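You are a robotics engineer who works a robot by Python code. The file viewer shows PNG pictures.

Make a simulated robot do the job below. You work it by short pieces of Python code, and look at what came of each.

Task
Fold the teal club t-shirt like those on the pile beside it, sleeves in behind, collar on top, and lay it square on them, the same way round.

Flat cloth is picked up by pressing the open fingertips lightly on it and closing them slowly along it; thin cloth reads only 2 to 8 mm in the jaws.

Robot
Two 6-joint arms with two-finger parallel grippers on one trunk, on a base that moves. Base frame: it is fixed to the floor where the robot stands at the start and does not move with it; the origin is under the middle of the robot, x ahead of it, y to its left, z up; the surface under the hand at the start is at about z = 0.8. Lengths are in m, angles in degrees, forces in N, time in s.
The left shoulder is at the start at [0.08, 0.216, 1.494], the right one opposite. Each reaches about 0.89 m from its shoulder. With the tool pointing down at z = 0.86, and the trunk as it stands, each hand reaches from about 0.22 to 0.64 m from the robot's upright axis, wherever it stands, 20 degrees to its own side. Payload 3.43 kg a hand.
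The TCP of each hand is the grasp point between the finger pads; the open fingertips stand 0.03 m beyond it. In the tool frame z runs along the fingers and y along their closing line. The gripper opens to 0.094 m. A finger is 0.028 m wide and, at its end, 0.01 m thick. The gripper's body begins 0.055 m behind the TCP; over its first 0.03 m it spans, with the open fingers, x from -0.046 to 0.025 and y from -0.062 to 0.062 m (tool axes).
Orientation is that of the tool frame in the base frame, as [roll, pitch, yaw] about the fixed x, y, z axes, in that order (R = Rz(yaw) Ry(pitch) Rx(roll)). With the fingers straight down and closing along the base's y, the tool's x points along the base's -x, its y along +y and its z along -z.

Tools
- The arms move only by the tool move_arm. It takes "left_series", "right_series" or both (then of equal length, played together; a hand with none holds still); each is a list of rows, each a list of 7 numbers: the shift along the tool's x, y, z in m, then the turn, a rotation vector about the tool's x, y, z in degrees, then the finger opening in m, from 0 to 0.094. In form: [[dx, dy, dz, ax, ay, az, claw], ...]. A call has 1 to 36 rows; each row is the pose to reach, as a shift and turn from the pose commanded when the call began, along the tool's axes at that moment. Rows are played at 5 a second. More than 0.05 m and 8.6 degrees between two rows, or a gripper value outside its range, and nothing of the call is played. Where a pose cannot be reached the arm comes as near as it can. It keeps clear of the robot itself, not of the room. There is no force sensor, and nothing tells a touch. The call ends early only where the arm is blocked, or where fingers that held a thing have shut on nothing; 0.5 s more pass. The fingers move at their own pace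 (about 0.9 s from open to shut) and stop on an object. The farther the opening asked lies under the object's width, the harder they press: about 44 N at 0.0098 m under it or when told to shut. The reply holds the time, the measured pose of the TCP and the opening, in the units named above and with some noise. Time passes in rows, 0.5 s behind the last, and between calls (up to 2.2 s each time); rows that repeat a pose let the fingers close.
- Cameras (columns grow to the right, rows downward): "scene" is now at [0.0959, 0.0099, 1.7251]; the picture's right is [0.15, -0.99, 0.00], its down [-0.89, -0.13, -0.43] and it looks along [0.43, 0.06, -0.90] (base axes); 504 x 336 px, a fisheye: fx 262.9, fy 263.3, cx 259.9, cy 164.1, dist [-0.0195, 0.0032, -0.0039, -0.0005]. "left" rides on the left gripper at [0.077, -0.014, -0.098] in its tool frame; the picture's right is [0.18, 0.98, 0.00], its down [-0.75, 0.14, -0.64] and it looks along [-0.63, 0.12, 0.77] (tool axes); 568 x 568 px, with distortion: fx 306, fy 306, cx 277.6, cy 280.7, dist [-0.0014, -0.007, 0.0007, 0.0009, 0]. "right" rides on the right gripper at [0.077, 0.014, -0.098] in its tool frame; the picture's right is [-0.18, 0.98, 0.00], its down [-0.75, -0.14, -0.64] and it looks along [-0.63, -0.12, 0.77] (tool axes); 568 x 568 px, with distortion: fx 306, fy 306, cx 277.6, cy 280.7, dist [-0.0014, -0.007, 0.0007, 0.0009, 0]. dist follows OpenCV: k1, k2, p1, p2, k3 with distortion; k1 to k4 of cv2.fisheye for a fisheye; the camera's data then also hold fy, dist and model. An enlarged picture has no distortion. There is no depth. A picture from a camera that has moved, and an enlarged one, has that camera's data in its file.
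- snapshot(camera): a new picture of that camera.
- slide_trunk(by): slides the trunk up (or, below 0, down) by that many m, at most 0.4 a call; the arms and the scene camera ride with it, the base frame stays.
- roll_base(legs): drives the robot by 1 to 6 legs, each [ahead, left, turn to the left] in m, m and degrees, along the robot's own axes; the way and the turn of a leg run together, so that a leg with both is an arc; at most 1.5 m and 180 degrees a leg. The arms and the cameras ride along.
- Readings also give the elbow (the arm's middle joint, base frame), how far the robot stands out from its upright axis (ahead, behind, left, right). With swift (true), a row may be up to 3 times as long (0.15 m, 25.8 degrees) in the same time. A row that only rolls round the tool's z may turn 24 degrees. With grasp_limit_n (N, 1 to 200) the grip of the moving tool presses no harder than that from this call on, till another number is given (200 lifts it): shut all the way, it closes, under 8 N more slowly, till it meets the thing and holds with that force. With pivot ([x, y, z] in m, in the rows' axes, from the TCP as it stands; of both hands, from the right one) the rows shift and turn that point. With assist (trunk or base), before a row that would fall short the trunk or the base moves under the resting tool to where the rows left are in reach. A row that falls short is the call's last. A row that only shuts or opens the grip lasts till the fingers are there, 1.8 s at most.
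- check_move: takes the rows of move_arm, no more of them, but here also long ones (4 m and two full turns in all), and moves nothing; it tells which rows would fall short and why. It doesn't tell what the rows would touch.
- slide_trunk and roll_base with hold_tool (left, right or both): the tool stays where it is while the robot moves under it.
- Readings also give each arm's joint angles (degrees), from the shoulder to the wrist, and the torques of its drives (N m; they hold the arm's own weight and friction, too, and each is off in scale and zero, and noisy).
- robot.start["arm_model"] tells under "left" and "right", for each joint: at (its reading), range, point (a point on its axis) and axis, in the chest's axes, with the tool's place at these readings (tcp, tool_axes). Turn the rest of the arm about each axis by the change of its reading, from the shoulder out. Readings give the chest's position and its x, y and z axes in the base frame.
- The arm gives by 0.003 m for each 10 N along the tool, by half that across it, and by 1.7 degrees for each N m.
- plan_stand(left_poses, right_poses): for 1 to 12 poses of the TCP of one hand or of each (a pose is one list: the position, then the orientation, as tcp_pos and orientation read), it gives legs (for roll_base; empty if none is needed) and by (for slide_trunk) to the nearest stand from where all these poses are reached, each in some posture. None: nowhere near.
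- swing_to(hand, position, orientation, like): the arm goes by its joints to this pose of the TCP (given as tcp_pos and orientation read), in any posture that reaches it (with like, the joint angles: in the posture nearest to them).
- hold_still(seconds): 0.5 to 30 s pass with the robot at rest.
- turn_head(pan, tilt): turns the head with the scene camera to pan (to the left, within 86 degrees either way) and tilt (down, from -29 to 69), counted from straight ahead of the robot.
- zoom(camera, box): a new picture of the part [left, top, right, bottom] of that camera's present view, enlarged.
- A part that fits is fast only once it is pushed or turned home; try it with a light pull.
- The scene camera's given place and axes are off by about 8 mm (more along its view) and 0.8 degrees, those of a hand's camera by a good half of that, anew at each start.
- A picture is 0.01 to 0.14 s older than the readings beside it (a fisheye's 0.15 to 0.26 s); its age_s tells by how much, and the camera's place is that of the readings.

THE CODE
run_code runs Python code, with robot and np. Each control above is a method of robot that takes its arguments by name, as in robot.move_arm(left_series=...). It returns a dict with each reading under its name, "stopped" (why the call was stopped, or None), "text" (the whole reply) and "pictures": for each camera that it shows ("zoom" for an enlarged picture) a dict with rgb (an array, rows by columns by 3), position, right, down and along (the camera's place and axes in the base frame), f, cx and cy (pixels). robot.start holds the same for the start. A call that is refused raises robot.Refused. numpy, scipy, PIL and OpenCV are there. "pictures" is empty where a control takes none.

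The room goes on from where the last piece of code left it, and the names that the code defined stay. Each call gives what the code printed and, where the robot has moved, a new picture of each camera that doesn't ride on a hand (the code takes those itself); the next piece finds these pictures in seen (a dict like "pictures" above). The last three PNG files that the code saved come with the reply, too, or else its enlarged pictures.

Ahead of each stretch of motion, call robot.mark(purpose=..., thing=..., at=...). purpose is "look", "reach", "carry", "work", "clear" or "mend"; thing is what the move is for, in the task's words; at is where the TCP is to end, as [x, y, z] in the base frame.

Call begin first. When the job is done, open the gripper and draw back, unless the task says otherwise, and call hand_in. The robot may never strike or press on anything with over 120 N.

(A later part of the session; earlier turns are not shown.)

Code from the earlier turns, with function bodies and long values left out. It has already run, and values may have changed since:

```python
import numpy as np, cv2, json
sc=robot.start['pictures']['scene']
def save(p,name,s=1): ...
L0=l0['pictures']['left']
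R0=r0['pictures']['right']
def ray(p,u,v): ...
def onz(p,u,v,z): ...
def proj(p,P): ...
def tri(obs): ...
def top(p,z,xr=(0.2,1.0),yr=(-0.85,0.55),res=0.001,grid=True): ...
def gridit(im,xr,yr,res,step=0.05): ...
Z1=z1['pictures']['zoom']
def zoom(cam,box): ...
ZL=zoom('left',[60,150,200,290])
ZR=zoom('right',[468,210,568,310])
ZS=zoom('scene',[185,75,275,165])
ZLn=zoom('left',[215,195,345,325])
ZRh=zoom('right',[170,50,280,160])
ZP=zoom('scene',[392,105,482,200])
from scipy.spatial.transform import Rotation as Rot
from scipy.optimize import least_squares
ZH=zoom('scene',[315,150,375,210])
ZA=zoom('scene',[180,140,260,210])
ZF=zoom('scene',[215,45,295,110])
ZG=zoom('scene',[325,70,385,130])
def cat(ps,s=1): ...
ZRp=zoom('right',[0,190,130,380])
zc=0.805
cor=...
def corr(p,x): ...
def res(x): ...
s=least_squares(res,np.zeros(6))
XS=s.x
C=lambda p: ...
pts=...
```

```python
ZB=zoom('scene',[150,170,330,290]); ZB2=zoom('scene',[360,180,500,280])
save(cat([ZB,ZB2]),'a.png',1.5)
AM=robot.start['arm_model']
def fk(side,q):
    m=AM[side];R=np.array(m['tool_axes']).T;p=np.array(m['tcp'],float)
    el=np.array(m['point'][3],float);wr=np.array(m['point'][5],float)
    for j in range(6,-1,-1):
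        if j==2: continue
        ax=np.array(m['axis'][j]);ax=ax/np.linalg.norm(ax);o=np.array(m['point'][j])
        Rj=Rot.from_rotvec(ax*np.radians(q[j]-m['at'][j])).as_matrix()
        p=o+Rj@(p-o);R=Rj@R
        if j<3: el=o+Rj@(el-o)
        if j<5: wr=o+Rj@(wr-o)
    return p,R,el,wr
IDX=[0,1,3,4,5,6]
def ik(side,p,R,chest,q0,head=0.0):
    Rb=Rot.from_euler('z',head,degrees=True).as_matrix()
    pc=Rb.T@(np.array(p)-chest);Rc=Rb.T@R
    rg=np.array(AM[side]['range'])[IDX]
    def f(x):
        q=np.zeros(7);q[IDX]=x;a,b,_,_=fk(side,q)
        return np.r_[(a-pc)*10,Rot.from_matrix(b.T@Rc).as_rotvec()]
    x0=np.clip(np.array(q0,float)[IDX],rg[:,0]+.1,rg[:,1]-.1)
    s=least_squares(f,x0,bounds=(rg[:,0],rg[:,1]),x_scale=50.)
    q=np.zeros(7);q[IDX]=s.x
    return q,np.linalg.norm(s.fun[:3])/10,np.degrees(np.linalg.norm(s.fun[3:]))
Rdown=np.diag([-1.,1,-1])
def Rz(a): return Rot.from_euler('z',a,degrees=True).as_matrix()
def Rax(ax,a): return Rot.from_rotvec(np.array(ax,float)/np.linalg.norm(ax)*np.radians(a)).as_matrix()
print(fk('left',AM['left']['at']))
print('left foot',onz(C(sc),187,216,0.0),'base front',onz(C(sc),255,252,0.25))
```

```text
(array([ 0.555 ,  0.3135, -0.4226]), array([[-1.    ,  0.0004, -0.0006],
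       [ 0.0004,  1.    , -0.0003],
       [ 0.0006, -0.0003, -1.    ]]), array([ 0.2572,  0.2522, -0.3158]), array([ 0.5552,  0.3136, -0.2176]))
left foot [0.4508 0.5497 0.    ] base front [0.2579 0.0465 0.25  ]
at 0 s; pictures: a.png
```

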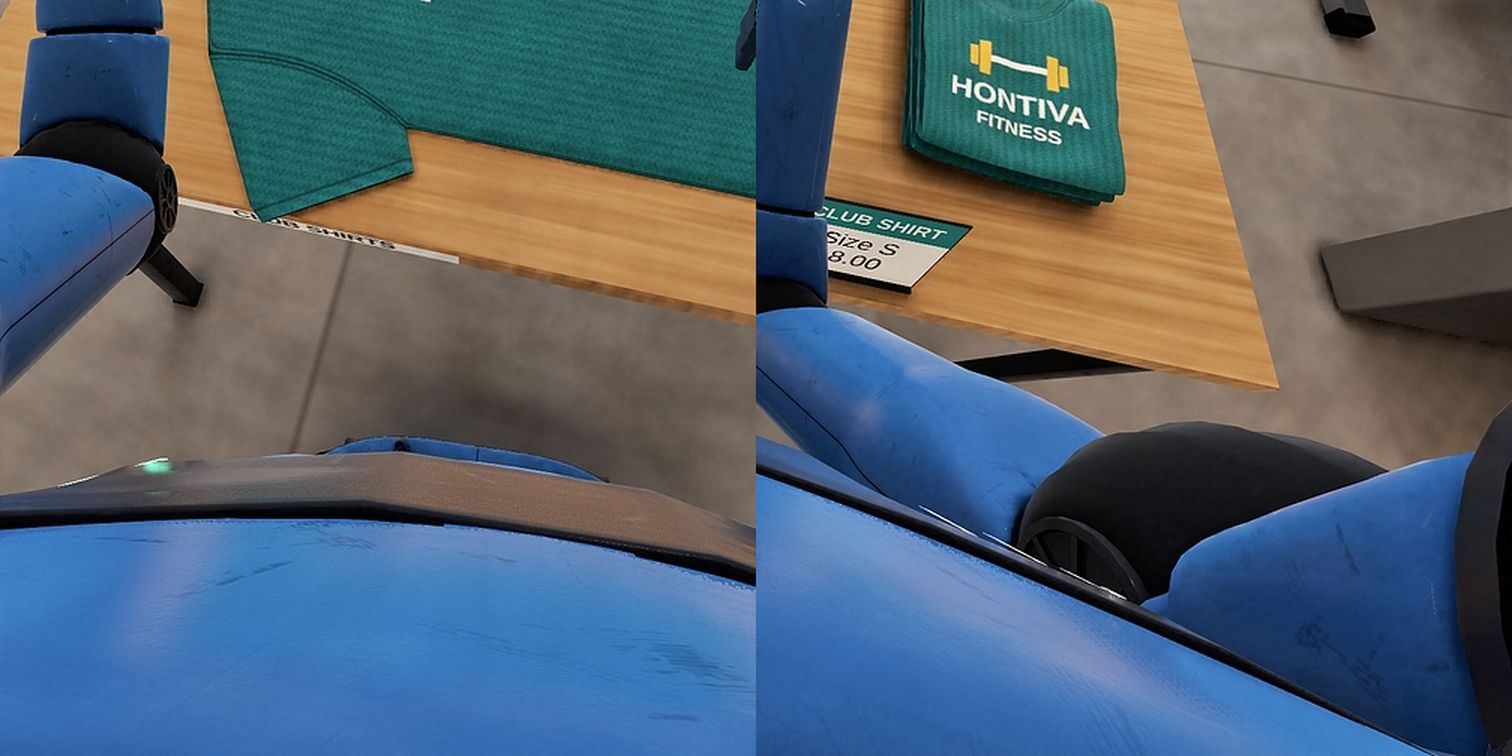

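```python
O=(pts['hem near']+pts['hem far'])/2;Cc=(pts['col near']+pts['col far'])/2
av=(Cc-O);av[2]=0;av/=np.linalg.norm(av);bv=np.array([av[1],-av[0],0]);Zv=np.array([0,0,1.])
O[2]=0
print(O,av,np.degrees(np.arctan2(av[0],av[1])))
for k,v in pts.items(): print(k,round((v-O)@av,4),round((v-O)@bv,4))
def SP(a,b,z): return O+a*av+b*bv+z*Zv
def Rside(side,tilt):
    x=av if side=='left' else -av
    R0=np.stack([x,np.cross(-Zv,x),-Zv],1)
    return Rax(av,-tilt)@R0
def tip2tcp(p,R): return p-0.03*R[:,2]
q0={'left':[12,24,0,90,0,-100,80],'right':[0,14,0,100,0,-100,-90]}
def test(chest,poses,verbose=False):
    ok=True
    for nm,b,z,t in poses:
        for side,a in (('left',0.65),('right',0.02)):
            R=Rside(side,t);best=None
            for j6 in (90,-90):
                qq=list(q0[side]);qq[6]=j6
                r=ik(side,tip2tcp(SP(a,b,z),R),R,np.array(chest),qq)
                if best is None or r[1]+r[2]/500<best[1]+best[2]/500: best=r
            q,e,ea=best
            bad=e>0.001 or ea>0.3
            ok&=not bad
            if verbose or bad: print('  ',nm,side,np.round(q),round(e,3),round(ea,1),'elbow z',round(fk(side,q)[2][2]+chest[2],3))
    return ok
poses=[('p1',-0.136,0.80,0),('top1',-0.03,1.05,10),('end1',-0.28,0.815,40),('p2',-0.03,0.8,0),('top2',-0.28,1.06,25),('mid2',-0.16,0.93,0),('end2',-0.05,0.815,-20)]
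for cx in (0,0.06,0.12):
    for cz in (1.49,1.42,1.35,1.28):
        print(cx,cz,test([cx,0,cz],poses))
```

```text
[ 0.709  -0.3102  0.    ] [0.0749 0.9972 0.    ] 4.294383595252801
hem near -0.0 -0.2501
hem far 0.0 0.2501
pit near 0.415 -0.2523
pit far 0.4158 0.2514
tip near 0.5312 -0.3822
tip far 0.5313 0.384
cuff near 0.3958 -0.2973
cuff far 0.3973 0.2988
sh near 0.6454 -0.212
sh far 0.6461 0.2111
col near 0.7058 -0.0775
col far 0.7061 0.0775
colb near 0.6911 -0.0915
colb far 0.6882 0.0946
H 0.4266 -0.0964
A 0.4278 0.0993
   p1 left [  14.   43.    0.   12.   -0.  -46. -108.] 0.013 9.4 elbow z 1.251
   p2 left [  11.   44.    0.   12.    0.  -30. -105.] 0.058 26.7 elbow z 1.256
   p2 right [  7.  43.   0.  12.  -0. -38. -93.] 0.03 18.2 elbow z 1.253
   end2 left [  10.   46.    0.   12.   -4.  -41. -103.] 0.057 37.6 elbow z 1.268
   end2 right [  7.  46.   0.  12.  -1. -50. -92.] 0.035 28.4 elbow z 1.265
0 1.49 False
   p2 left [  11.   50.    0.   12.    0.  -43. -105.] 0.028 19.6 elbow z 1.217
   p2 right [  7.  50.   0.  12.  -0. -54. -93.] 0.01 8.4 elbow z 1.217
   end2 left [  10.   53.    0.   12.   -4.  -54. -103.] 0.035 30.1 elbow z 1.23
   end2 right [  7.  52.   0.  12.  -1. -65. -92.] 0.019 19.5 elbow z 1.228
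0 1.42 False
   top1 right [   7.   45.    0.   81.    1. -115.  -92.] 0.001 1.4 elbow z 1.121
   p2 left [  11.   57.    0.   12.    0.  -58. -105.] 0.013 11.5 elbow z 1.183
   top2 left [  28.   11.    0.  137.   17. -115. -110.] 0.005 10.2 elbow z 1.001
   top2 right [  12.    2.    0.  147.    7. -115.  -94.] 0.022 9.2 elbow z 0.989
   mid2 right [   8.   21.    0.  101.   -0. -115.  -93.] 0.005 6.5 elbow z 1.025
   end2 left [  10.   59.    0.   12.   -5.  -68. -103.] 0.022 22.9 elbow z 1.194
   end2 right [  7.  58.   0.  12.  -1. -79. -92.] 0.011 11.8 elbow z 1.191
0 1.35 False
   top1 right [   7.   46.    0.   91.    1. -115.  -92.] 0.01 12.0 elbow z 1.056
   p2 left [  11.   63.    0.   12.   -0.  -71. -105.] 0.004 4.7 elbow z 1.15
   top2 left [  30.   15.    0.  143.   22. -115. -106.] 0.011 20.6 elbow z 0.94
   top2 right [ -10.    9.    0.  147.  -38. -115.  -99.] 0.038 29.6 elbow z 0.928
   mid2 left [  15.   32.    0.   95.   -0. -115. -109.] 0.009 12.0 elbow z 0.992
   mid2 right [   8.   20.    0.  113.   -0. -115.  -93.] 0.011 18.5 elbow z 0.953
   end2 left [  10.   65.    0.   12.   -5.  -80. -104.] 0.015 16.9 elbow z 1.159
   end2 right [  7.  64.   0.  12.  -1. -91. -92.] 0.005 5.6 elbow z 1.154
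0 1.28 False
   p2 left [  12.   43.    0.   12.    0.  -38. -106.] 0.028 17.4 elbow z 1.253
   p2 right [  8.  43.   0.  12.  -0. -49. -93.] 0.009 6.9 elbow z 1.25
   end2 left [  11.   46.    0.   12.   -5.  -51. -103.] 0.033 27.3 elbow z 1.265
   end2 right [  7.  45.   0.  12.  -1. -60. -93.] 0.018 17.3 elbow z 1.261
0.06 1.49 False
   p2 left [  12.   50.    0.   12.   -0.  -55. -106.] 0.009 7.5 elbow z 1.217
   top2 left [  32.    0.    0.  138.   16. -115. -116.] 0.001 1.7 elbow z 1.058
   top2 right [  15.  -10.    0.  147.    7. -115.  -97.] 0.016 3.1 elbow z 1.057
   end2 left [  11.   52.    0.   12.   -5.  -66. -104.] 0.018 18.3 elbow z 1.227
   end2 right [  7.  51.   0.  12.  -1. -76. -93.] 0.007 7.7 elbow z 1.222
0.06 1.42 False
   top1 left [  13.   44.    0.   83.    3. -115. -106.] 0.002 2.4 elbow z 1.117
   top1 right [   8.   32.    0.  104.    1. -115.  -93.] 0.007 10.9 elbow z 1.063
   top2 left [  34.    2.    0.  147.   20. -115. -113.] 0.007 12.7 elbow z 0.99
   top2 right [  36.   -5.    0.  147.   43. -115.  -99.] 0.037 25.6 elbow z 0.986
   mid2 left [  16.   21.    0.  100.   -0. -115. -111.] 0.004 6.3 elbow z 1.026
   mid2 right [   9.   10.    0.  116.   -0. -115.  -94.] 0.006 10.7 elbow z 1.0
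   end2 left [  11.   58.    0.   12.   -5.  -79. -104.] 0.009 10.6 elbow z 1.19
0.06 1.35 False
   top1 left [  14.   45.    0.   92.    5. -115. -105.] 0.01 13.0 elbow z 1.052
   top1 right [   8.   34.    0.  112.    1. -115.  -93.] 0.013 21.1 elbow z 1.002
   top2 left [  44.   10.    0.  147.   43. -115. -106.] 0.02 24.6 elbow z 0.929
   top2 right [ -23.    3.    0.  147.  -66. -115. -101.] 0.043 45.2 elbow z 0.92
   mid2 left [  16.   21.    0.  113.   -0. -115. -111.] 0.011 18.3 elbow z 0.954
   mid2 right [   9.   10.    0.  127.   -0. -115.  -94.] 0.012 22.3 elbow z 0.93
   end2 left [  11.   64.    0.   12.   -5.  -91. -104.] 0.004 4.3 elbow z 1.153
0.06 1.28 False
   p2 left [  13.   43.    0.   12.   -0.  -49. -108.] 0.008 6.3 elbow z 1.25
   top2 right [  21.  -30.    0.  147.    8.  -95. -105.] 0.007 2.1 elbow z 1.158
   end2 left [  12.   45.    0.   12.   -5.  -61. -104.] 0.017 16.3 elbow z 1.26
   end2 right [  8.  44.   0.  12.  -1. -70. -93.] 0.006 6.3 elbow z 1.254
0.12 1.49 False
   top1 right [   9.   21.    0.  110.    1. -115.  -94.] 0.004 5.8 elbow z 1.094
   top2 left [  40.   -8.    0.  146.   20. -115. -122.] 0.002 3.1 elbow z 1.056
   top2 right [  41.  -18.    0.  147.   35. -115. -112.] 0.033 19.9 elbow z 1.064
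   mid2 right [  10.    2.    0.  113.   -0. -115.  -96.] 0.0 0.8 elbow z 1.06
   end2 left [  12.   51.    0.   12.   -5.  -76. -104.] 0.006 6.7 elbow z 1.221
0.12 1.42 False
   top1 left [  15.   32.    0.  104.    5. -115. -106.] 0.008 11.6 elbow z 1.061
   top1 right [   9.   22.    0.  120.    1. -115.  -94.] 0.01 16.9 elbow z 1.027
   top2 left [  52.   -3.    0.  147.   43. -115. -119.] 0.024 18.4 elbow z 0.986
   top2 right [ -29.  -15.    0.  147.  -61. -115.  -83.] 0.049 43.5 elbow z 0.991
   mid2 left [  19.   11.    0.  115.   -0. -115. -113.] 0.006 10.5 elbow z 1.001
   mid2 right [  10.    0.    0.  127.   -0. -115.  -96.] 0.007 12.7 elbow z 0.988
0.12 1.35 False
   p1 right [  10.    6.    0.  111.   -0. -115.  -95.] 0.001 1.8 elbow z 0.924
   top1 left [  16.   34.    0.  112.    6. -115. -105.] 0.013 21.8 elbow z 1.0
   top1 right [   9.   25.    0.  128.    2. -115.  -94.] 0.015 27.3 elbow z 0.966
   top2 left [  60.    5.    0.  147.   65. -115. -108.] 0.027 33.1 elbow z 0.922
   top2 right [ -35.   -6.    0.  147.  -84. -115.  -96.] 0.051 57.7 elbow z 0.916
   mid2 left [  19.   11.    0.  126.   -0. -115. -113.] 0.012 22.1 elbow z 0.931
   mid2 right [  10.    0.    0.  139.   -0. -115.  -96.] 0.013 24.2 elbow z 0.918
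   end2 right [   8.   27.    0.   81.   -2. -115.  -95.] 0.013 12.9 elbow z 0.973
0.12 1.28 False
at 0 s; pictures: none, as the robot has not moved
```

```python
def Rs(side,tilt,lean=0):
    x=np.array([0,1.,0]) if side=='left' else np.array([0,-1.,0])
    R0=np.stack([x,np.cross(-Zv,x),-Zv],1)
    return Rax([0,1,0],-tilt)@R0
def feas(x,z,t,cz,y=0.315):
    R=Rs('left',t);q,e,ea=ik('left',tip2tcp(np.array([x,y,z]),R),R,np.array([0,0,cz]),[12,24,0,90,0,-100,-100])
    return e<0.0005 and ea<0.1
for cz in (1.34,1.38,1.42,1.46,1.5):
    print('cz',cz)
    for z,t in ((0.8,0),(0.815,-15),(0.815,-25),(0.815,45),(0.92,0),(1.04,0),(1.04,15),(1.04,30),(1.04,45)):
        xs=[x for x in np.arange(0.3,0.9,0.01) if feas(x,z,t,cz)]
        print('   z',z,'tilt',t,(round(min(xs),2),round(max(xs),2)) if xs else None)
```

```text
cz 1.34
   z 0.8 tilt 0 (np.float64(0.3), np.float64(0.68))
   z 0.815 tilt -15 (np.float64(0.51), np.float64(0.62))
   z 0.815 tilt -25 (np.float64(0.53), np.float64(0.58))
   z 0.815 tilt 45 (np.float64(0.3), np.float64(0.81))
   z 0.92 tilt 0 (np.float64(0.6), np.float64(0.73))
   z 1.04 tilt 0 (np.float64(0.7), np.float64(0.75))
   z 1.04 tilt 15 (np.float64(0.67), np.float64(0.81))
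   z 1.04 tilt 30 (np.float64(0.55), np.float64(0.86))
   z 1.04 tilt 45 (np.float64(0.46), np.float64(0.9))
cz 1.38
   z 0.8 tilt 0 (np.float64(0.3), np.float64(0.66))
   z 0.815 tilt -15 (np.float64(0.38), np.float64(0.6))
   z 0.815 tilt -25 (np.float64(0.47), np.float64(0.55))
   z 0.815 tilt 45 (np.float64(0.3), np.float64(0.79))
   z 0.92 tilt 0 (np.float64(0.54), np.float64(0.71))
   z 1.04 tilt 0 (np.float64(0.68), np.float64(0.74))
   z 1.04 tilt 15 (np.float64(0.63), np.float64(0.8))
   z 1.04 tilt 30 (np.float64(0.41), np.float64(0.86))
   z 1.04 tilt 45 (np.float64(0.43), np.float64(0.9))
cz 1.42
   z 0.8 tilt 0 (np.float64(0.3), np.float64(0.63))
   z 0.815 tilt -15 (np.float64(0.3), np.float64(0.58))
   z 0.815 tilt -25 (np.float64(0.34), np.float64(0.53))
   z 0.815 tilt 45 (np.float64(0.3), np.float64(0.76))
   z 0.92 tilt 0 (np.float64(0.3), np.float64(0.7))
   z 1.04 tilt 0 (np.float64(0.65), np.float64(0.74))
   z 1.04 tilt 15 (np.float64(0.56), np.float64(0.8))
   z 1.04 tilt 30 (np.float64(0.38), np.float64(0.85))
   z 1.04 tilt 45 (np.float64(0.38), np.float64(0.88))
cz 1.46
   z 0.8 tilt 0 (np.float64(0.3), np.float64(0.6))
   z 0.815 tilt -15 (np.float64(0.3), np.float64(0.55))
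   z 0.815 tilt -25 (np.float64(0.3), np.float64(0.5))
   z 0.815 tilt 45 (np.float64(0.32), np.float64(0.72))
   z 0.92 tilt 0 (np.float64(0.3), np.float64(0.68))
   z 1.04 tilt 0 (np.float64(0.6), np.float64(0.73))
   z 1.04 tilt 15 (np.float64(0.3), np.float64(0.78))
   z 1.04 tilt 30 (np.float64(0.32), np.float64(0.83))
   z 1.04 tilt 45 (np.float64(0.3), np.float64(0.87))
cz 1.5
   z 0.8 tilt 0 (np.float64(0.3), np.float64(0.57))
   z 0.815 tilt -15 (np.float64(0.3), np.float64(0.51))
   z 0.815 tilt -25 (np.float64(0.3), np.float64(0.46))
   z 0.815 tilt 45 (np.float64(0.34), np.float64(0.68))
   z 0.92 tilt 0 (np.float64(0.3), np.float64(0.66))
   z 1.04 tilt 0 (np.float64(0.54), np.float64(0.71))
   z 1.04 tilt 15 (np.float64(0.3), np.float64(0.77))
   z 1.04 tilt 30 (np.float64(0.3), np.float64(0.82))
   z 1.04 tilt 45 (np.float64(0.3), np.float64(0.85))
at 0 s; pictures: none, as the robot has not moved
```

```python
from scipy.spatial.transform import Slerp
from scipy.interpolate import PchipInterpolator, CubicSpline
def Rof(e): return Rot.from_euler('xyz',e,degrees=True).as_matrix()
CMD={};LAST={}
def meas(r,s): return np.array(r[s+'_tcp_pos'],float),Rof(r[s+'_orientation'])
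def sync(r):
    global LAST
    LAST=r
    for s in ('left','right'):
        p,R=meas(r,s);CMD[s]=[p,R,CMD.get(s,[0,0,0.094])[2]]
def show(r):
    print('t',r['time_s'],'stopped',r['stopped'],'base',r['robot x, y, heading'],'chest',r['chest position'])
    for s in ('left','right'):
        p,R=meas(r,s)
        print(' ',s,p,'err',(p-CMD[s][0]),'ang err',round(np.degrees(Rot.from_matrix(R.T@CMD[s][1]).magnitude()),2),'w',r[s+'_gripper_width'],'q',r[s+'_joint angles'],'tq',r[s+'_joint torques'])
def rows(s,poses):
    p0,R0,_=CMD[s]
    return [[*map(float,R0.T@(p-p0)),*map(float,np.degrees(Rot.from_matrix(R0.T@R).as_rotvec())),float(np.clip(w,0,0.094))] for p,R,w in poses]
def play(left=None,right=None,check=False,**kw):
    global LAST
    a={}
    if left is not None: a['left_series']=rows('left',left)
    if right is not None: a['right_series']=rows('right',right)
    if check:
        r=robot.check_move(**a);print(r['text']);return r
    r=robot.move_arm(**a,**kw);LAST=r
    if left is not None: CMD['left']=list(left[-1])
    if right is not None: CMD['right']=list(right[-1])
    if r['stopped']: print(r['text'])
    show(r);return r
def ease(n,ramp=0.25):
    t=(np.arange(n)+0.5)/n
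    v=np.minimum(1,np.minimum(t,1-t)/ramp)*0.8+0.2
    return np.cumsum(v)/v.sum()
def stepmax(s,poses):
    P=[CMD[s]]+list(poses)
    return round(max(np.linalg.norm(a[0]-b[0]) for a,b in zip(P,P[1:])),4),round(max(np.degrees(Rot.from_matrix(a[1].T@b[1]).magnitude()) for a,b in zip(P,P[1:])),2)
def simik(s,poses,chest=None,head=None,q=None,verbose=False):
    chest=np.array(LAST['chest position']) if chest is None else np.array(chest)
    head=LAST['robot x, y, heading'][2] if head is None else head
    q=np.array(LAST[s+'_joint angles']) if q is None else q
    out=[]
    for i,(p,R,w) in enumerate(poses):
        q,e,ea=ik(s,p,R,chest,q,head);out.append(q)
        if verbose or e>0.0005 or ea>0.2: print('  ',s,i,np.round(q),round(e,4),round(ea,1))
    return np.array(out)
sync(robot.start)
tgt=SP(0.335,-0.136-0.50,0);print(tgt)
robot.mark(purpose='reach',thing='teal club t-shirt',at=[float(x) for x in SP(0.65,-0.136,0.83)])
r=robot.roll_base(legs=[[float(tgt[0]),float(tgt[1]),-4.3]]);print(r['text']);sync(r)
r=robot.slide_trunk(by=-0.05);sync(r);show(r)
```

```text
[0.0998 0.0715 0.    ]
time_s: 2.2
left_tcp_pos: [0.6832, 0.3375, 1.0697]
left_orientation: [-179.9, -0.1, 175.6]
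left_gripper_width: 0.094
left_joint angles: [11.6, 24.0, 0.0, 90.5, 0.0, -114.6, -11.7]
left_joint torques: [-0.02, 15.08, -0.26, 6.99, 0.11, -0.05, 0.07]
left_elbow: [0.38, 0.2989, 1.178]
right_tcp_pos: [0.5931, -0.1934, 1.044]
right_orientation: [-179.9, -0.1, 175.6]
right_gripper_width: 0.094
right_joint angles: [0.9, 13.8, 0.0, 100.9, 0.0, -114.7, -1.0]
right_joint torques: [0.37, 9.5, -0.04, 8.47, 0.01, -0.13, 0.0]
right_elbow: [0.289, -0.166, 1.151]
trunk travel left (down, up): [-0.825, 0.015]
robot x, y, heading: [0.1064, 0.0713, -4.3]
stands out: [0.6, 0.41, 0.38, 0.36]
chest position: [0.1061, 0.0677, 1.4937]
chest axes: [[0.9971, -0.0767, -0.0013], [0.0767, 0.9971, -0.0007], [0.0014, 0.0006, 1.0]]
head pan, tilt: [8.5, 64.2]
t 3.4 stopped None base [0.1062, 0.0712, -4.3] chest [0.1042, 0.0669, 1.4437]
  left [0.6824 0.3369 1.021 ] err [0. 0. 0.] ang err 0.0 w 0.094 q [11.6, 24.1, 0.0, 90.5, 0.0, -114.6, -11.7] tq [0.42, 14.18, 0.06, 7.27, 0.06, 0.08, -0.01]
  right [ 0.5917 -0.194   0.9949] err [0. 0. 0.] ang err 0.0 w 0.094 q [0.9, 13.8, 0.0, 100.9, 0.0, -114.8, -1.0] tq [0.02, 8.91, 0.0, 8.35, 0.06, -0.04, 0.02]
at 3 s; pictures: scene
```

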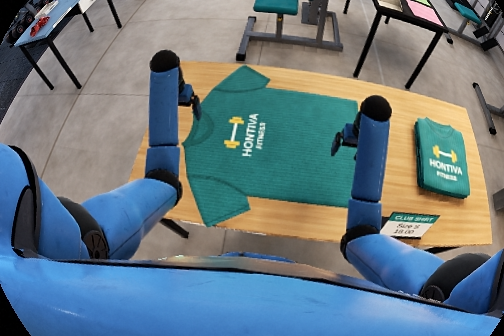

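```python
def lin(s,p1,R1,w1,n,u=None):
    p0,R0,w0=CMD[s];u=ease(n) if u is None else u
    sl=Slerp([0,1],Rot.from_matrix([R0,R1]))
    return [(p0+(p1-p0)*t,sl(min(t,1)).as_matrix(),w0+(w1-w0)*t) for t in u]
W0=0.06
PL=SP(0.650,-0.136,0);PR=SP(0.021,-0.136,0)
Lp=lin('left',PL+Zv*0.875,Rside('left',0),W0,14);Rp=lin('right',PR+Zv*0.875,Rside('right',0),W0,14)
print(stepmax('left',Lp),stepmax('right',Rp));simik('left',Lp);simik('right',Rp)
robot.mark(purpose='reach',thing='teal club t-shirt (shoulder and hem, near fold line)',at=[float(x) for x in PL+Zv*0.83])
r=play(Lp,Rp)
def snap(c): return robot.snapshot(camera=c)['pictures'][c]
L1=snap('left');R1=snap('right')
save(cat([L1,R1]),'a.png',1.4)
```

```text
(np.float64(0.0141), np.float64(7.99)) (np.float64(0.0131), np.float64(8.0))
t 6.7 stopped None base [0.1062, 0.0712, -4.3] chest [0.1042, 0.0666, 1.4437]
  left [0.6214 0.3485 0.8748] err [-0.0006  0.0004 -0.0002] ang err 0.22 w 0.0607 q [14.3, 11.4, 0.0, 82.4, 0.1, -93.8, -104.0] tq [-0.3, 10.9, 0.22, 7.82, -0.04, 0.16, 0.03]
  right [ 0.5749 -0.2793  0.8748] err [-0.     -0.0002 -0.0002] ang err 0.25 w 0.061 q [12.6, 11.3, 0.0, 82.5, -0.1, -94.0, -102.5] tq [-0.38, 8.73, -0.06, 9.46, -0.03, -0.08, 0.04]
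at 7 s; pictures: scene, a.png
```

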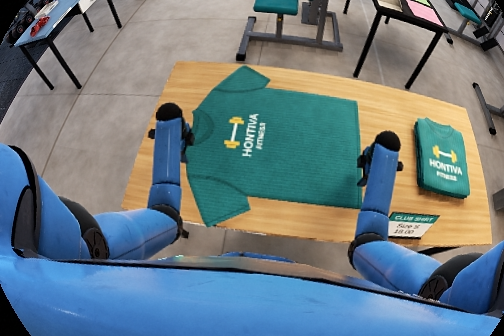

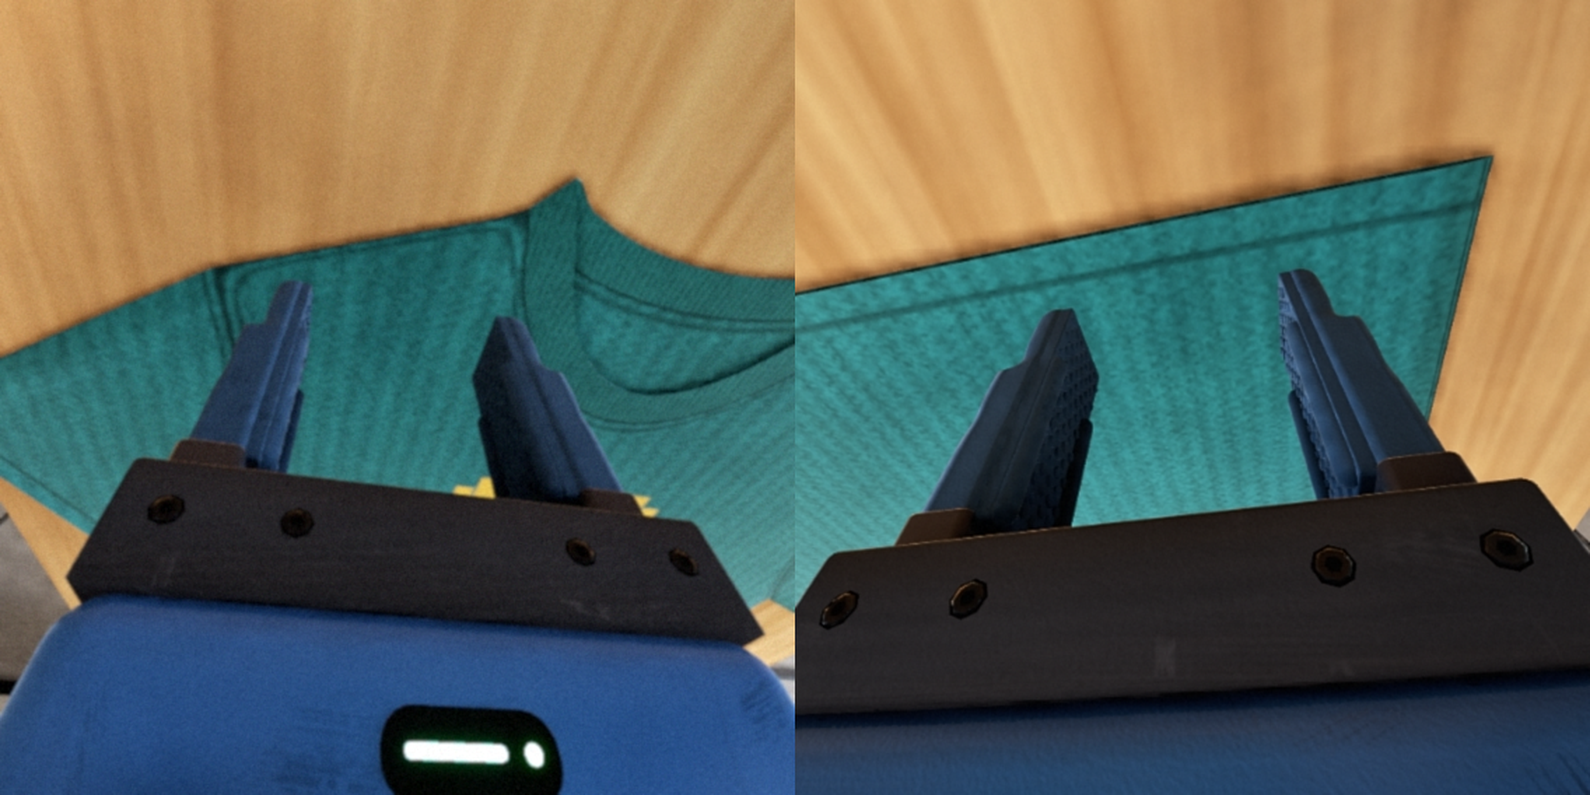

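```python
for nm,o in {'col near':[(ZLn,696/1.5,252/1.5),(L1,579/1.4,178/1.4)],'colb near':[(ZLn,652/1.5,182/1.5),(L1,531/1.4,208/1.4)],'sh near':[(L0,466/1.5,177/1.5),(L1,213/1.4,268/1.4)],'hem near':[(ZRh,174/1.5,268/1.5),(R1,(1493-795)/1.4,155/1.4)]}.items():
    X,e=tri(o);print(nm,X,e,'ab',round((X-O)@av,4),round((X-O)@bv,4))
    X=onz(*o[1],0.805);print('    onz',X,round((X-O)@av,4),round((X-O)@bv,4))
def marktop(im,P,xr,yr,res,col=(255,0,0)):
    for p in np.atleast_2d(P): cv2.circle(im,(int(round((yr[1]-p[1])/res)),int(round((xr[1]-p[0])/res))),3,col,-1)
    return im
xr=(0.42,0.8)
a=marktop(top(L1,0.805,xr,(0.2,0.5),0.0005),[PL,PL+0.03*bv,PL-0.03*bv],xr,(0.2,0.5),0.0005)
b=marktop(top(R1,0.805,xr,(-0.4,-0.1),0.0005),[PR,PR+0.03*bv,PR-0.03*bv],xr,(-0.4,-0.1),0.0005)
save(np.concatenate([a,b],1),'a.png')
```

```text
col near [0.6813 0.3961 0.8115] [0.0009, 0.0009] ab 0.7023 -0.0805
    onz [0.6851 0.3946 0.805 ] 0.701 -0.0766
colb near [0.6692 0.3838 0.808 ] [0.001, 0.001] ab 0.689 -0.0917
    onz [0.6713 0.3825 0.805 ] 0.688 -0.0895
sh near [0.5484 0.3467 0.8063] [0.0014, 0.0014] ab 0.6431 -0.2093
    onz [0.549  0.3451 0.805 ] 0.6415 -0.2086
hem near [ 0.4568 -0.2953  0.8027] [0.0003, 0.0003] ab -0.004 -0.2526
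    onz [ 0.4583 -0.2959  0.805 ] -0.0045 -0.2511
at 7 s; pictures: a.png
```

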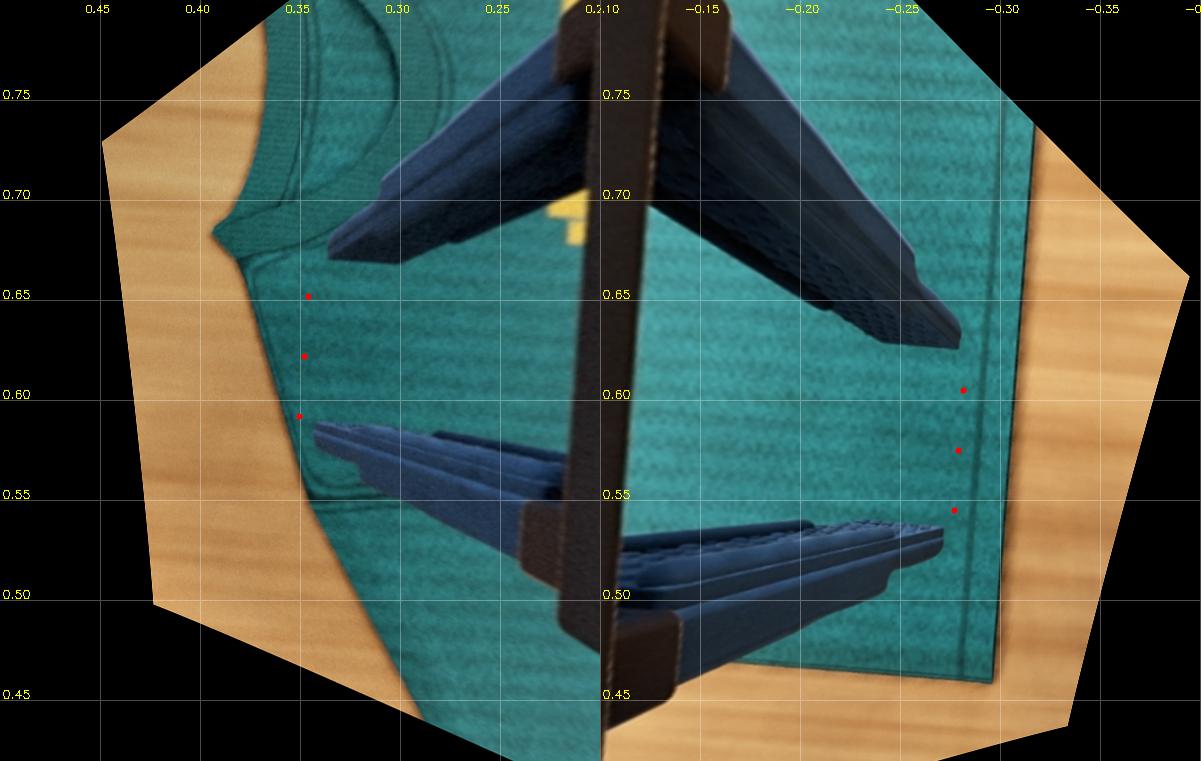

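```python
PL=SP(0.641,-0.136,0);PR=SP(0.018,-0.136,0)
Lp=lin('left',PL+Zv*0.832,Rside('left',0),W0,5);Rp=lin('right',PR+Zv*0.832,Rside('right',0),W0,5)
r=play(Lp,Rp)
L2=snap('left');R2=snap('right')
save(cat([L2,R2]),'a.png',1.4)
```

```text
t 8.4 stopped None base [0.1062, 0.0712, -4.3] chest [0.1037, 0.0669, 1.4438]
  left [0.6205 0.3393 0.8326] err [-0.0009  0.0001  0.0006] ang err 0.32 w 0.0578 q [13.1, 11.9, 0.0, 74.0, 0.1, -86.0, -103.2] tq [0.29, 10.45, 0.17, 6.33, 0.03, -0.02, 0.07]
  right [ 0.5749 -0.2822  0.8329] err [ 0.0002 -0.0001  0.0009] ang err 0.24 w 0.06 q [13.0, 12.2, 0.0, 73.8, 0.0, -85.7, -103.2] tq [-0.2, 8.03, -0.22, 7.27, -0.08, -0.03, 0.03]
at 8 s; pictures: scene, a.png
```

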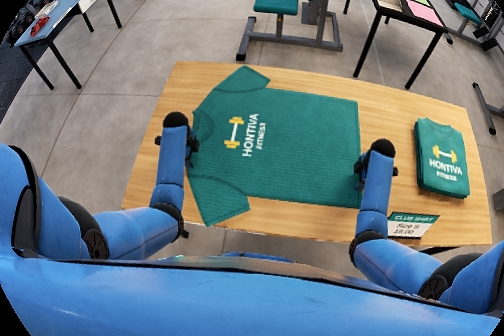

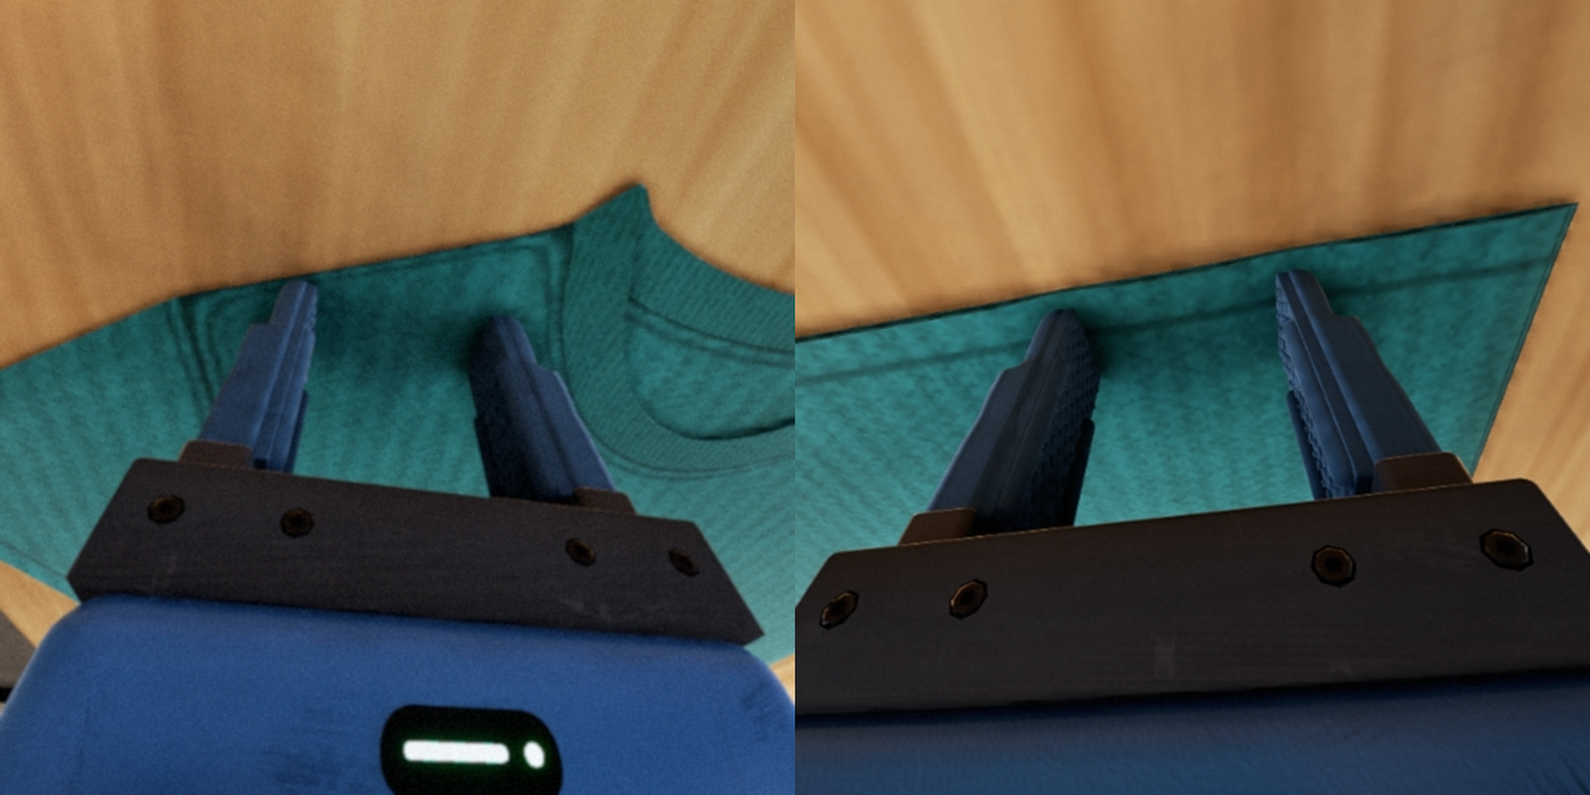

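```python
r=play([(PL+Zv*0.8295,Rside('left',0),W0)],[(PR+Zv*0.8295,Rside('right',0),W0)])
```

```text
t 9.3 stopped None base [0.1062, 0.0712, -4.3] chest [0.1025, 0.0671, 1.4438]
  left [0.6205 0.3395 0.8322] err [-0.0009  0.0003  0.0027] ang err 0.41 w 0.0607 q [13.1, 12.0, 0.0, 73.8, 0.3, -85.6, -103.3] tq [0.4, 8.49, 0.0, 5.02, -0.04, 0.31, 0.01]
  right [ 0.5749 -0.2822  0.8326] err [ 0.0002 -0.0001  0.0031] ang err 0.24 w 0.06 q [13.0, 12.4, 0.0, 73.4, 0.0, -85.6, -103.2] tq [0.53, 7.55, -0.12, 6.55, -0.15, 0.09, 0.0]
at 9 s; pictures: scene
```

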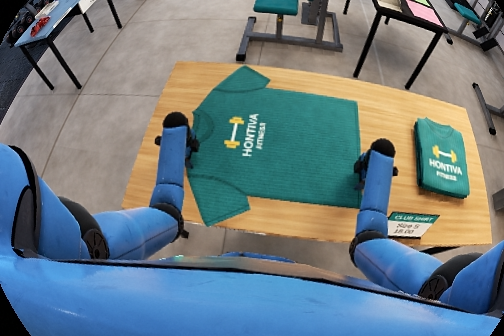

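```python
def closing(s,ws): return [(CMD[s][0],CMD[s][1],w) for w in ws]
ws=[0.054,0.048,0.042,0.036,0.030,0.024,0.018,0.012,0.006,0.0,0.0]
r=play(closing('left',ws),closing('right',ws))
L3=snap('left');R3=snap('right')
save(cat([L3,R3]),'a.png',1.4)
save(cat([zoom('left',[200,130,380,310]),zoom('right',[180,130,360,310])]),'b.png',1.3)
```

```text
t 23.4 stopped None base [0.1062, 0.0712, -4.3] chest [0.1028, 0.067, 1.4437]
  left [0.6208 0.3391 0.8324] err [-0.0006 -0.0001  0.0029] ang err 0.32 w 0.006 q [13.0, 11.9, 0.0, 74.0, 0.2, -85.7, -103.0] tq [-0.18, 8.71, 0.13, 4.55, -0.1, -0.11, 0.1]
  right [ 0.5754 -0.2826  0.8327] err [ 0.0007 -0.0005  0.0032] ang err 0.2 w 0.0077 q [13.0, 12.4, 0.0, 73.3, 0.0, -85.6, -103.2] tq [1.12, 6.92, -0.19, 6.1, -0.3, -0.1, -0.03]
at 23 s; pictures: scene, a.png, b.png
```

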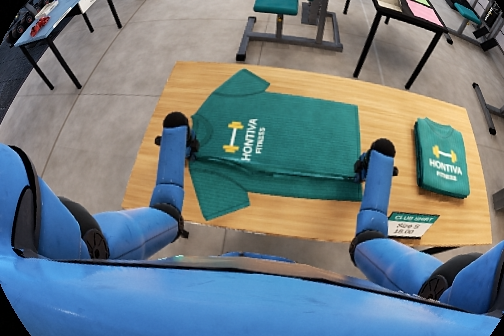

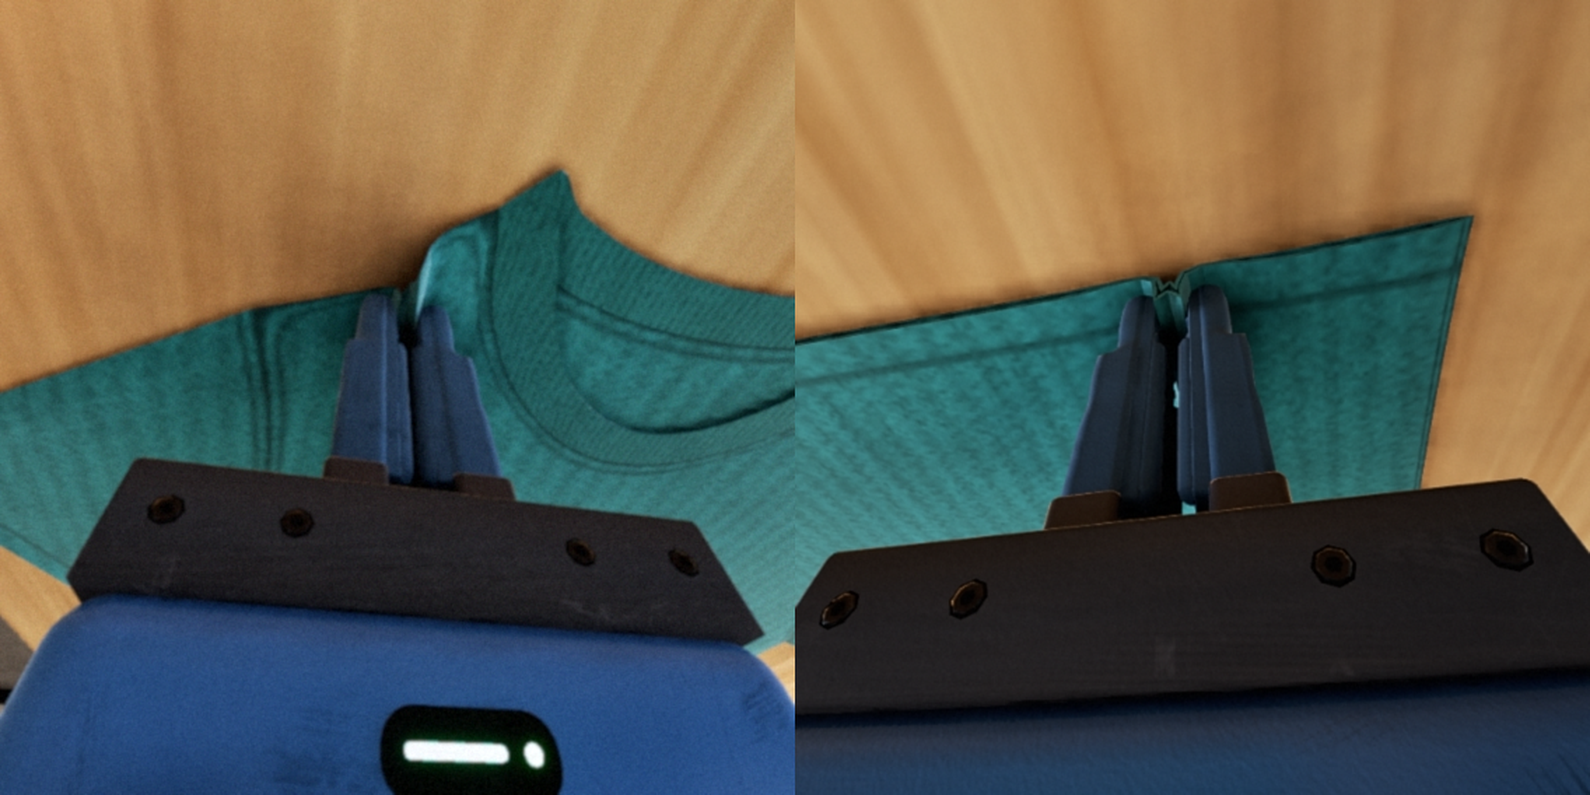

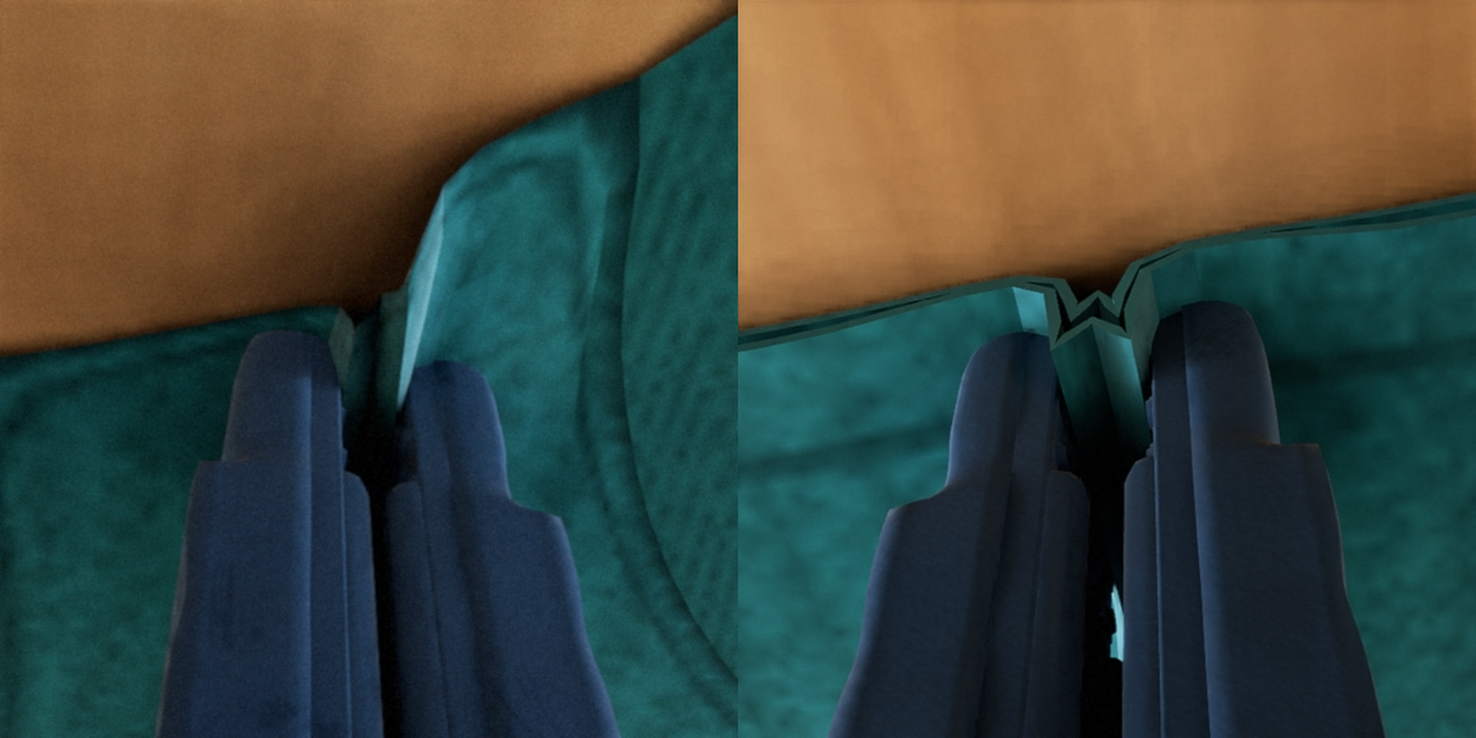

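```python
ZS2=zoom('scene',[370,195,450,255])
save(ZS2,'a.png',1.7)
save(R0['rgb'][0:100,0:160],'b.png',5)
print(ZS2['position'])
```

```text
[0.1985 0.0696 1.6753]
at 23 s; pictures: a.png, b.png
```

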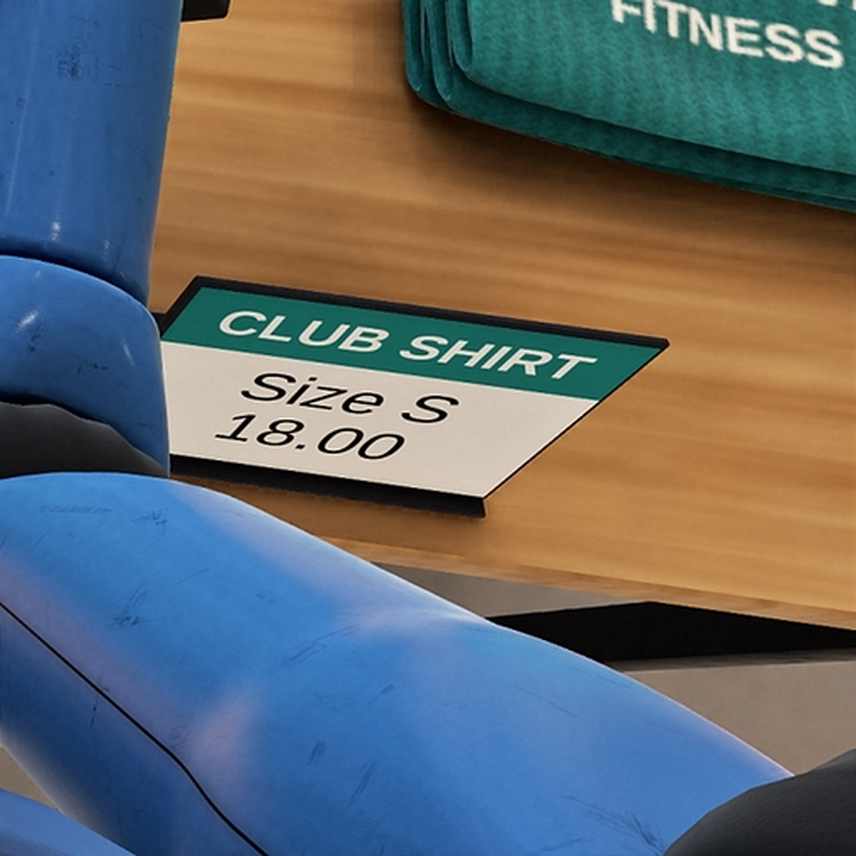

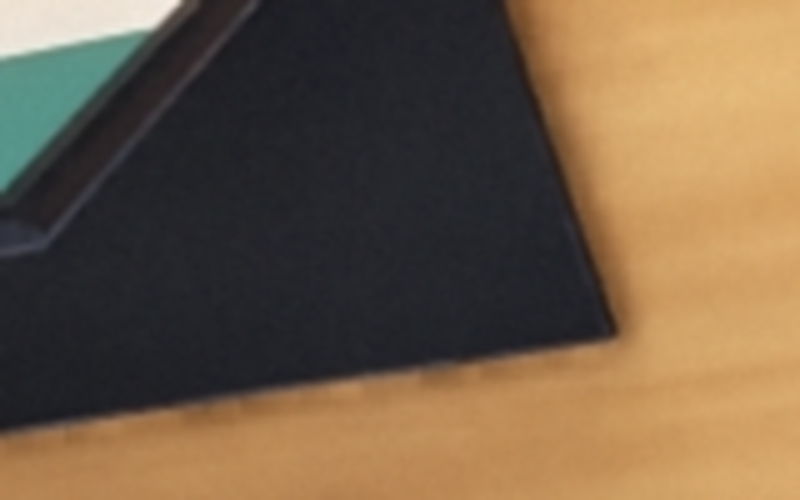

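```python
def ab(X): return np.round([(X-O)@av,(X-O)@bv,X[2]],4)
X,e=tri([(C(ZS2),197/1.7,276/1.7),(R0,48/5,245/5)]);print('sign top left',X,e,ab(X));zs=X[2]
X=onz(C(ZS2),669/1.7,340/1.7,zs);print('top right',X,ab(X))
X=onz(R0,617/5,337/5,0.804);print('foot back left',X,ab(X))
X=onz(C(ZS2),484/1.7,515/1.7,0.802);print('foot front right',X,ab(X))
X=onz(C(ZS2),484/1.7,560/1.7,0.80);print('table edge',X,ab(X))
```

```text
sign top left [ 0.4116 -0.3406  0.951 ] [0.0018, 0.0018] [-0.0525 -0.2943  0.951 ]
top right [ 0.396 -0.534  0.951] [-0.2466 -0.2953  0.951 ]
foot back left [ 0.4319 -0.3522  0.804 ] [-0.0626 -0.2732  0.804 ]
foot front right [ 0.3433 -0.5422  0.802 ] [-0.2587 -0.3472  0.802 ]
table edge [ 0.3225 -0.5383  0.8   ] [-0.2564 -0.3683  0.8   ]
at 23 s; pictures: none, as the robot has not moved
```

```python
Za=zoom('scene',[345,125,415,195]);Zb=zoom('scene',[140,105,210,175])
ims=[]
for Zq,s in ((Za,'right'),(Zb,'left')):
    im=Zq['rgb'].copy();p,R,_=CMD[s]
    for x in (0.06,0.08,0.10,0.12):
        for y in (-0.03,0,0.03):
            uv=proj(C(Zq),p+R@np.array([x,y+(0.014 if s=='right' else -0.014),-0.105]))[0]
            cv2.circle(im,(int(uv[0]),int(uv[1])),2,(255,255,0),-1)
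    ims.append(im)
save(np.concatenate(ims,1),'a.png',1.5)
```

```text
at 23 s; pictures: a.png
```

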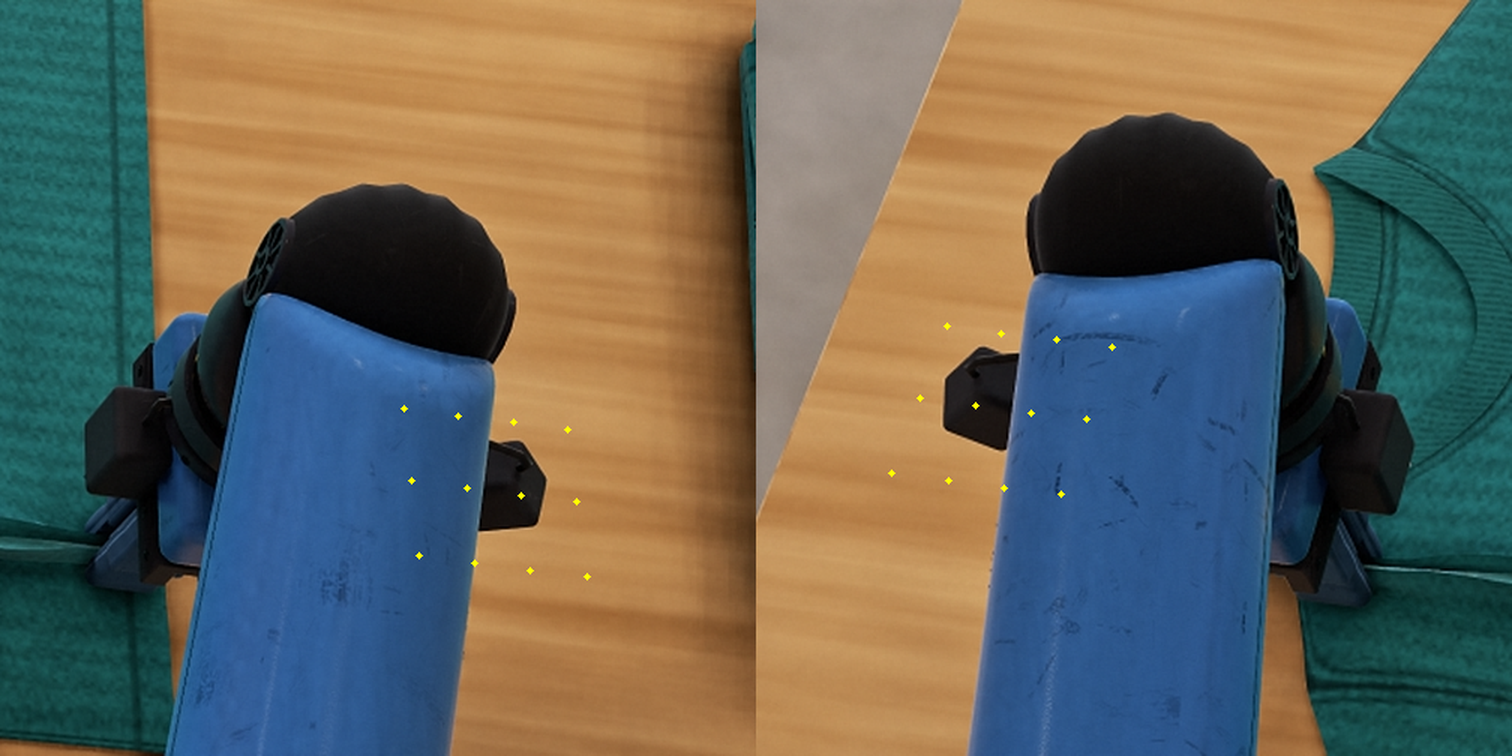

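```python
def curve(way,n,ramp=0.25):
    # way: rows of [da,b,z,tilt,...]; smooth and evenly timed along the tip's path
    way=np.array(way,float)
    d=np.r_[0,np.cumsum(np.maximum(np.linalg.norm(np.diff(way[:,:3],axis=0),axis=1),1e-4))]
    return PchipInterpolator(d/d[-1],way)(ease(n,ramp))
def pair(rowsw,aL,aR,w=0.0):
    Lp=[];Rp=[]
    for da,b,z,t,ten in rowsw:
        RL=Rside('left',t);RR=Rside('right',t)
        Lp.append((tip2tcp(SP(aL+da+ten/2,b,z),RL),RL,w));Rp.append((tip2tcp(SP(aR+da-ten/2,b,z),RR),RR,w))
    return Lp,Rp
up=curve([[0,-0.136,0.7995,0,0],[0.006,-0.13,0.84,0,0.001],[0.04,-0.085,0.95,6,0.004],[0.06,-0.03,1.045,16,0.004]],14)
Lp,Rp=pair(up,0.641,0.018)
print(stepmax('left',Lp),stepmax('right',Rp));simik('left',Lp);simik('right',Rp)
robot.mark(purpose='work',thing='teal club t-shirt: fold the near side and sleeve in behind',at=[float(x) for x in SP(0.701,-0.295,0.838)])
r=play(Lp,Rp)
L4=snap('left');R4=snap('right')
save(cat([L4,R4]),'a.png',1.4)
save(zoom('scene',[140,40,400,240]),'b.png',2)
```

```text
(np.float64(0.0247), np.float64(2.28)) (np.float64(0.0245), np.float64(2.28))
t 26.7 stopped None base [0.1062, 0.0712, -4.3] chest [0.1045, 0.067, 1.4437]
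  left [0.7229 0.3933 1.073 ] err [-0.0005 -0.0004 -0.0008] ang err 0.25 w 0.0053 q [19.1, 26.1, 0.0, 95.7, 5.4, -106.8, -106.8] tq [0.17, 15.3, 0.48, 7.59, -0.18, 0.59, 0.06]
  right [ 0.6768 -0.231   1.0735] err [ 0.0003  0.0006 -0.0003] ang err 0.14 w 0.0075 q [4.7, 22.8, 0.0, 101.2, 1.3, -108.0, -94.3] tq [1.03, 11.54, -0.05, 8.71, -0.15, 0.25, 0.01]
at 28 s; pictures: scene, a.png, b.png
```

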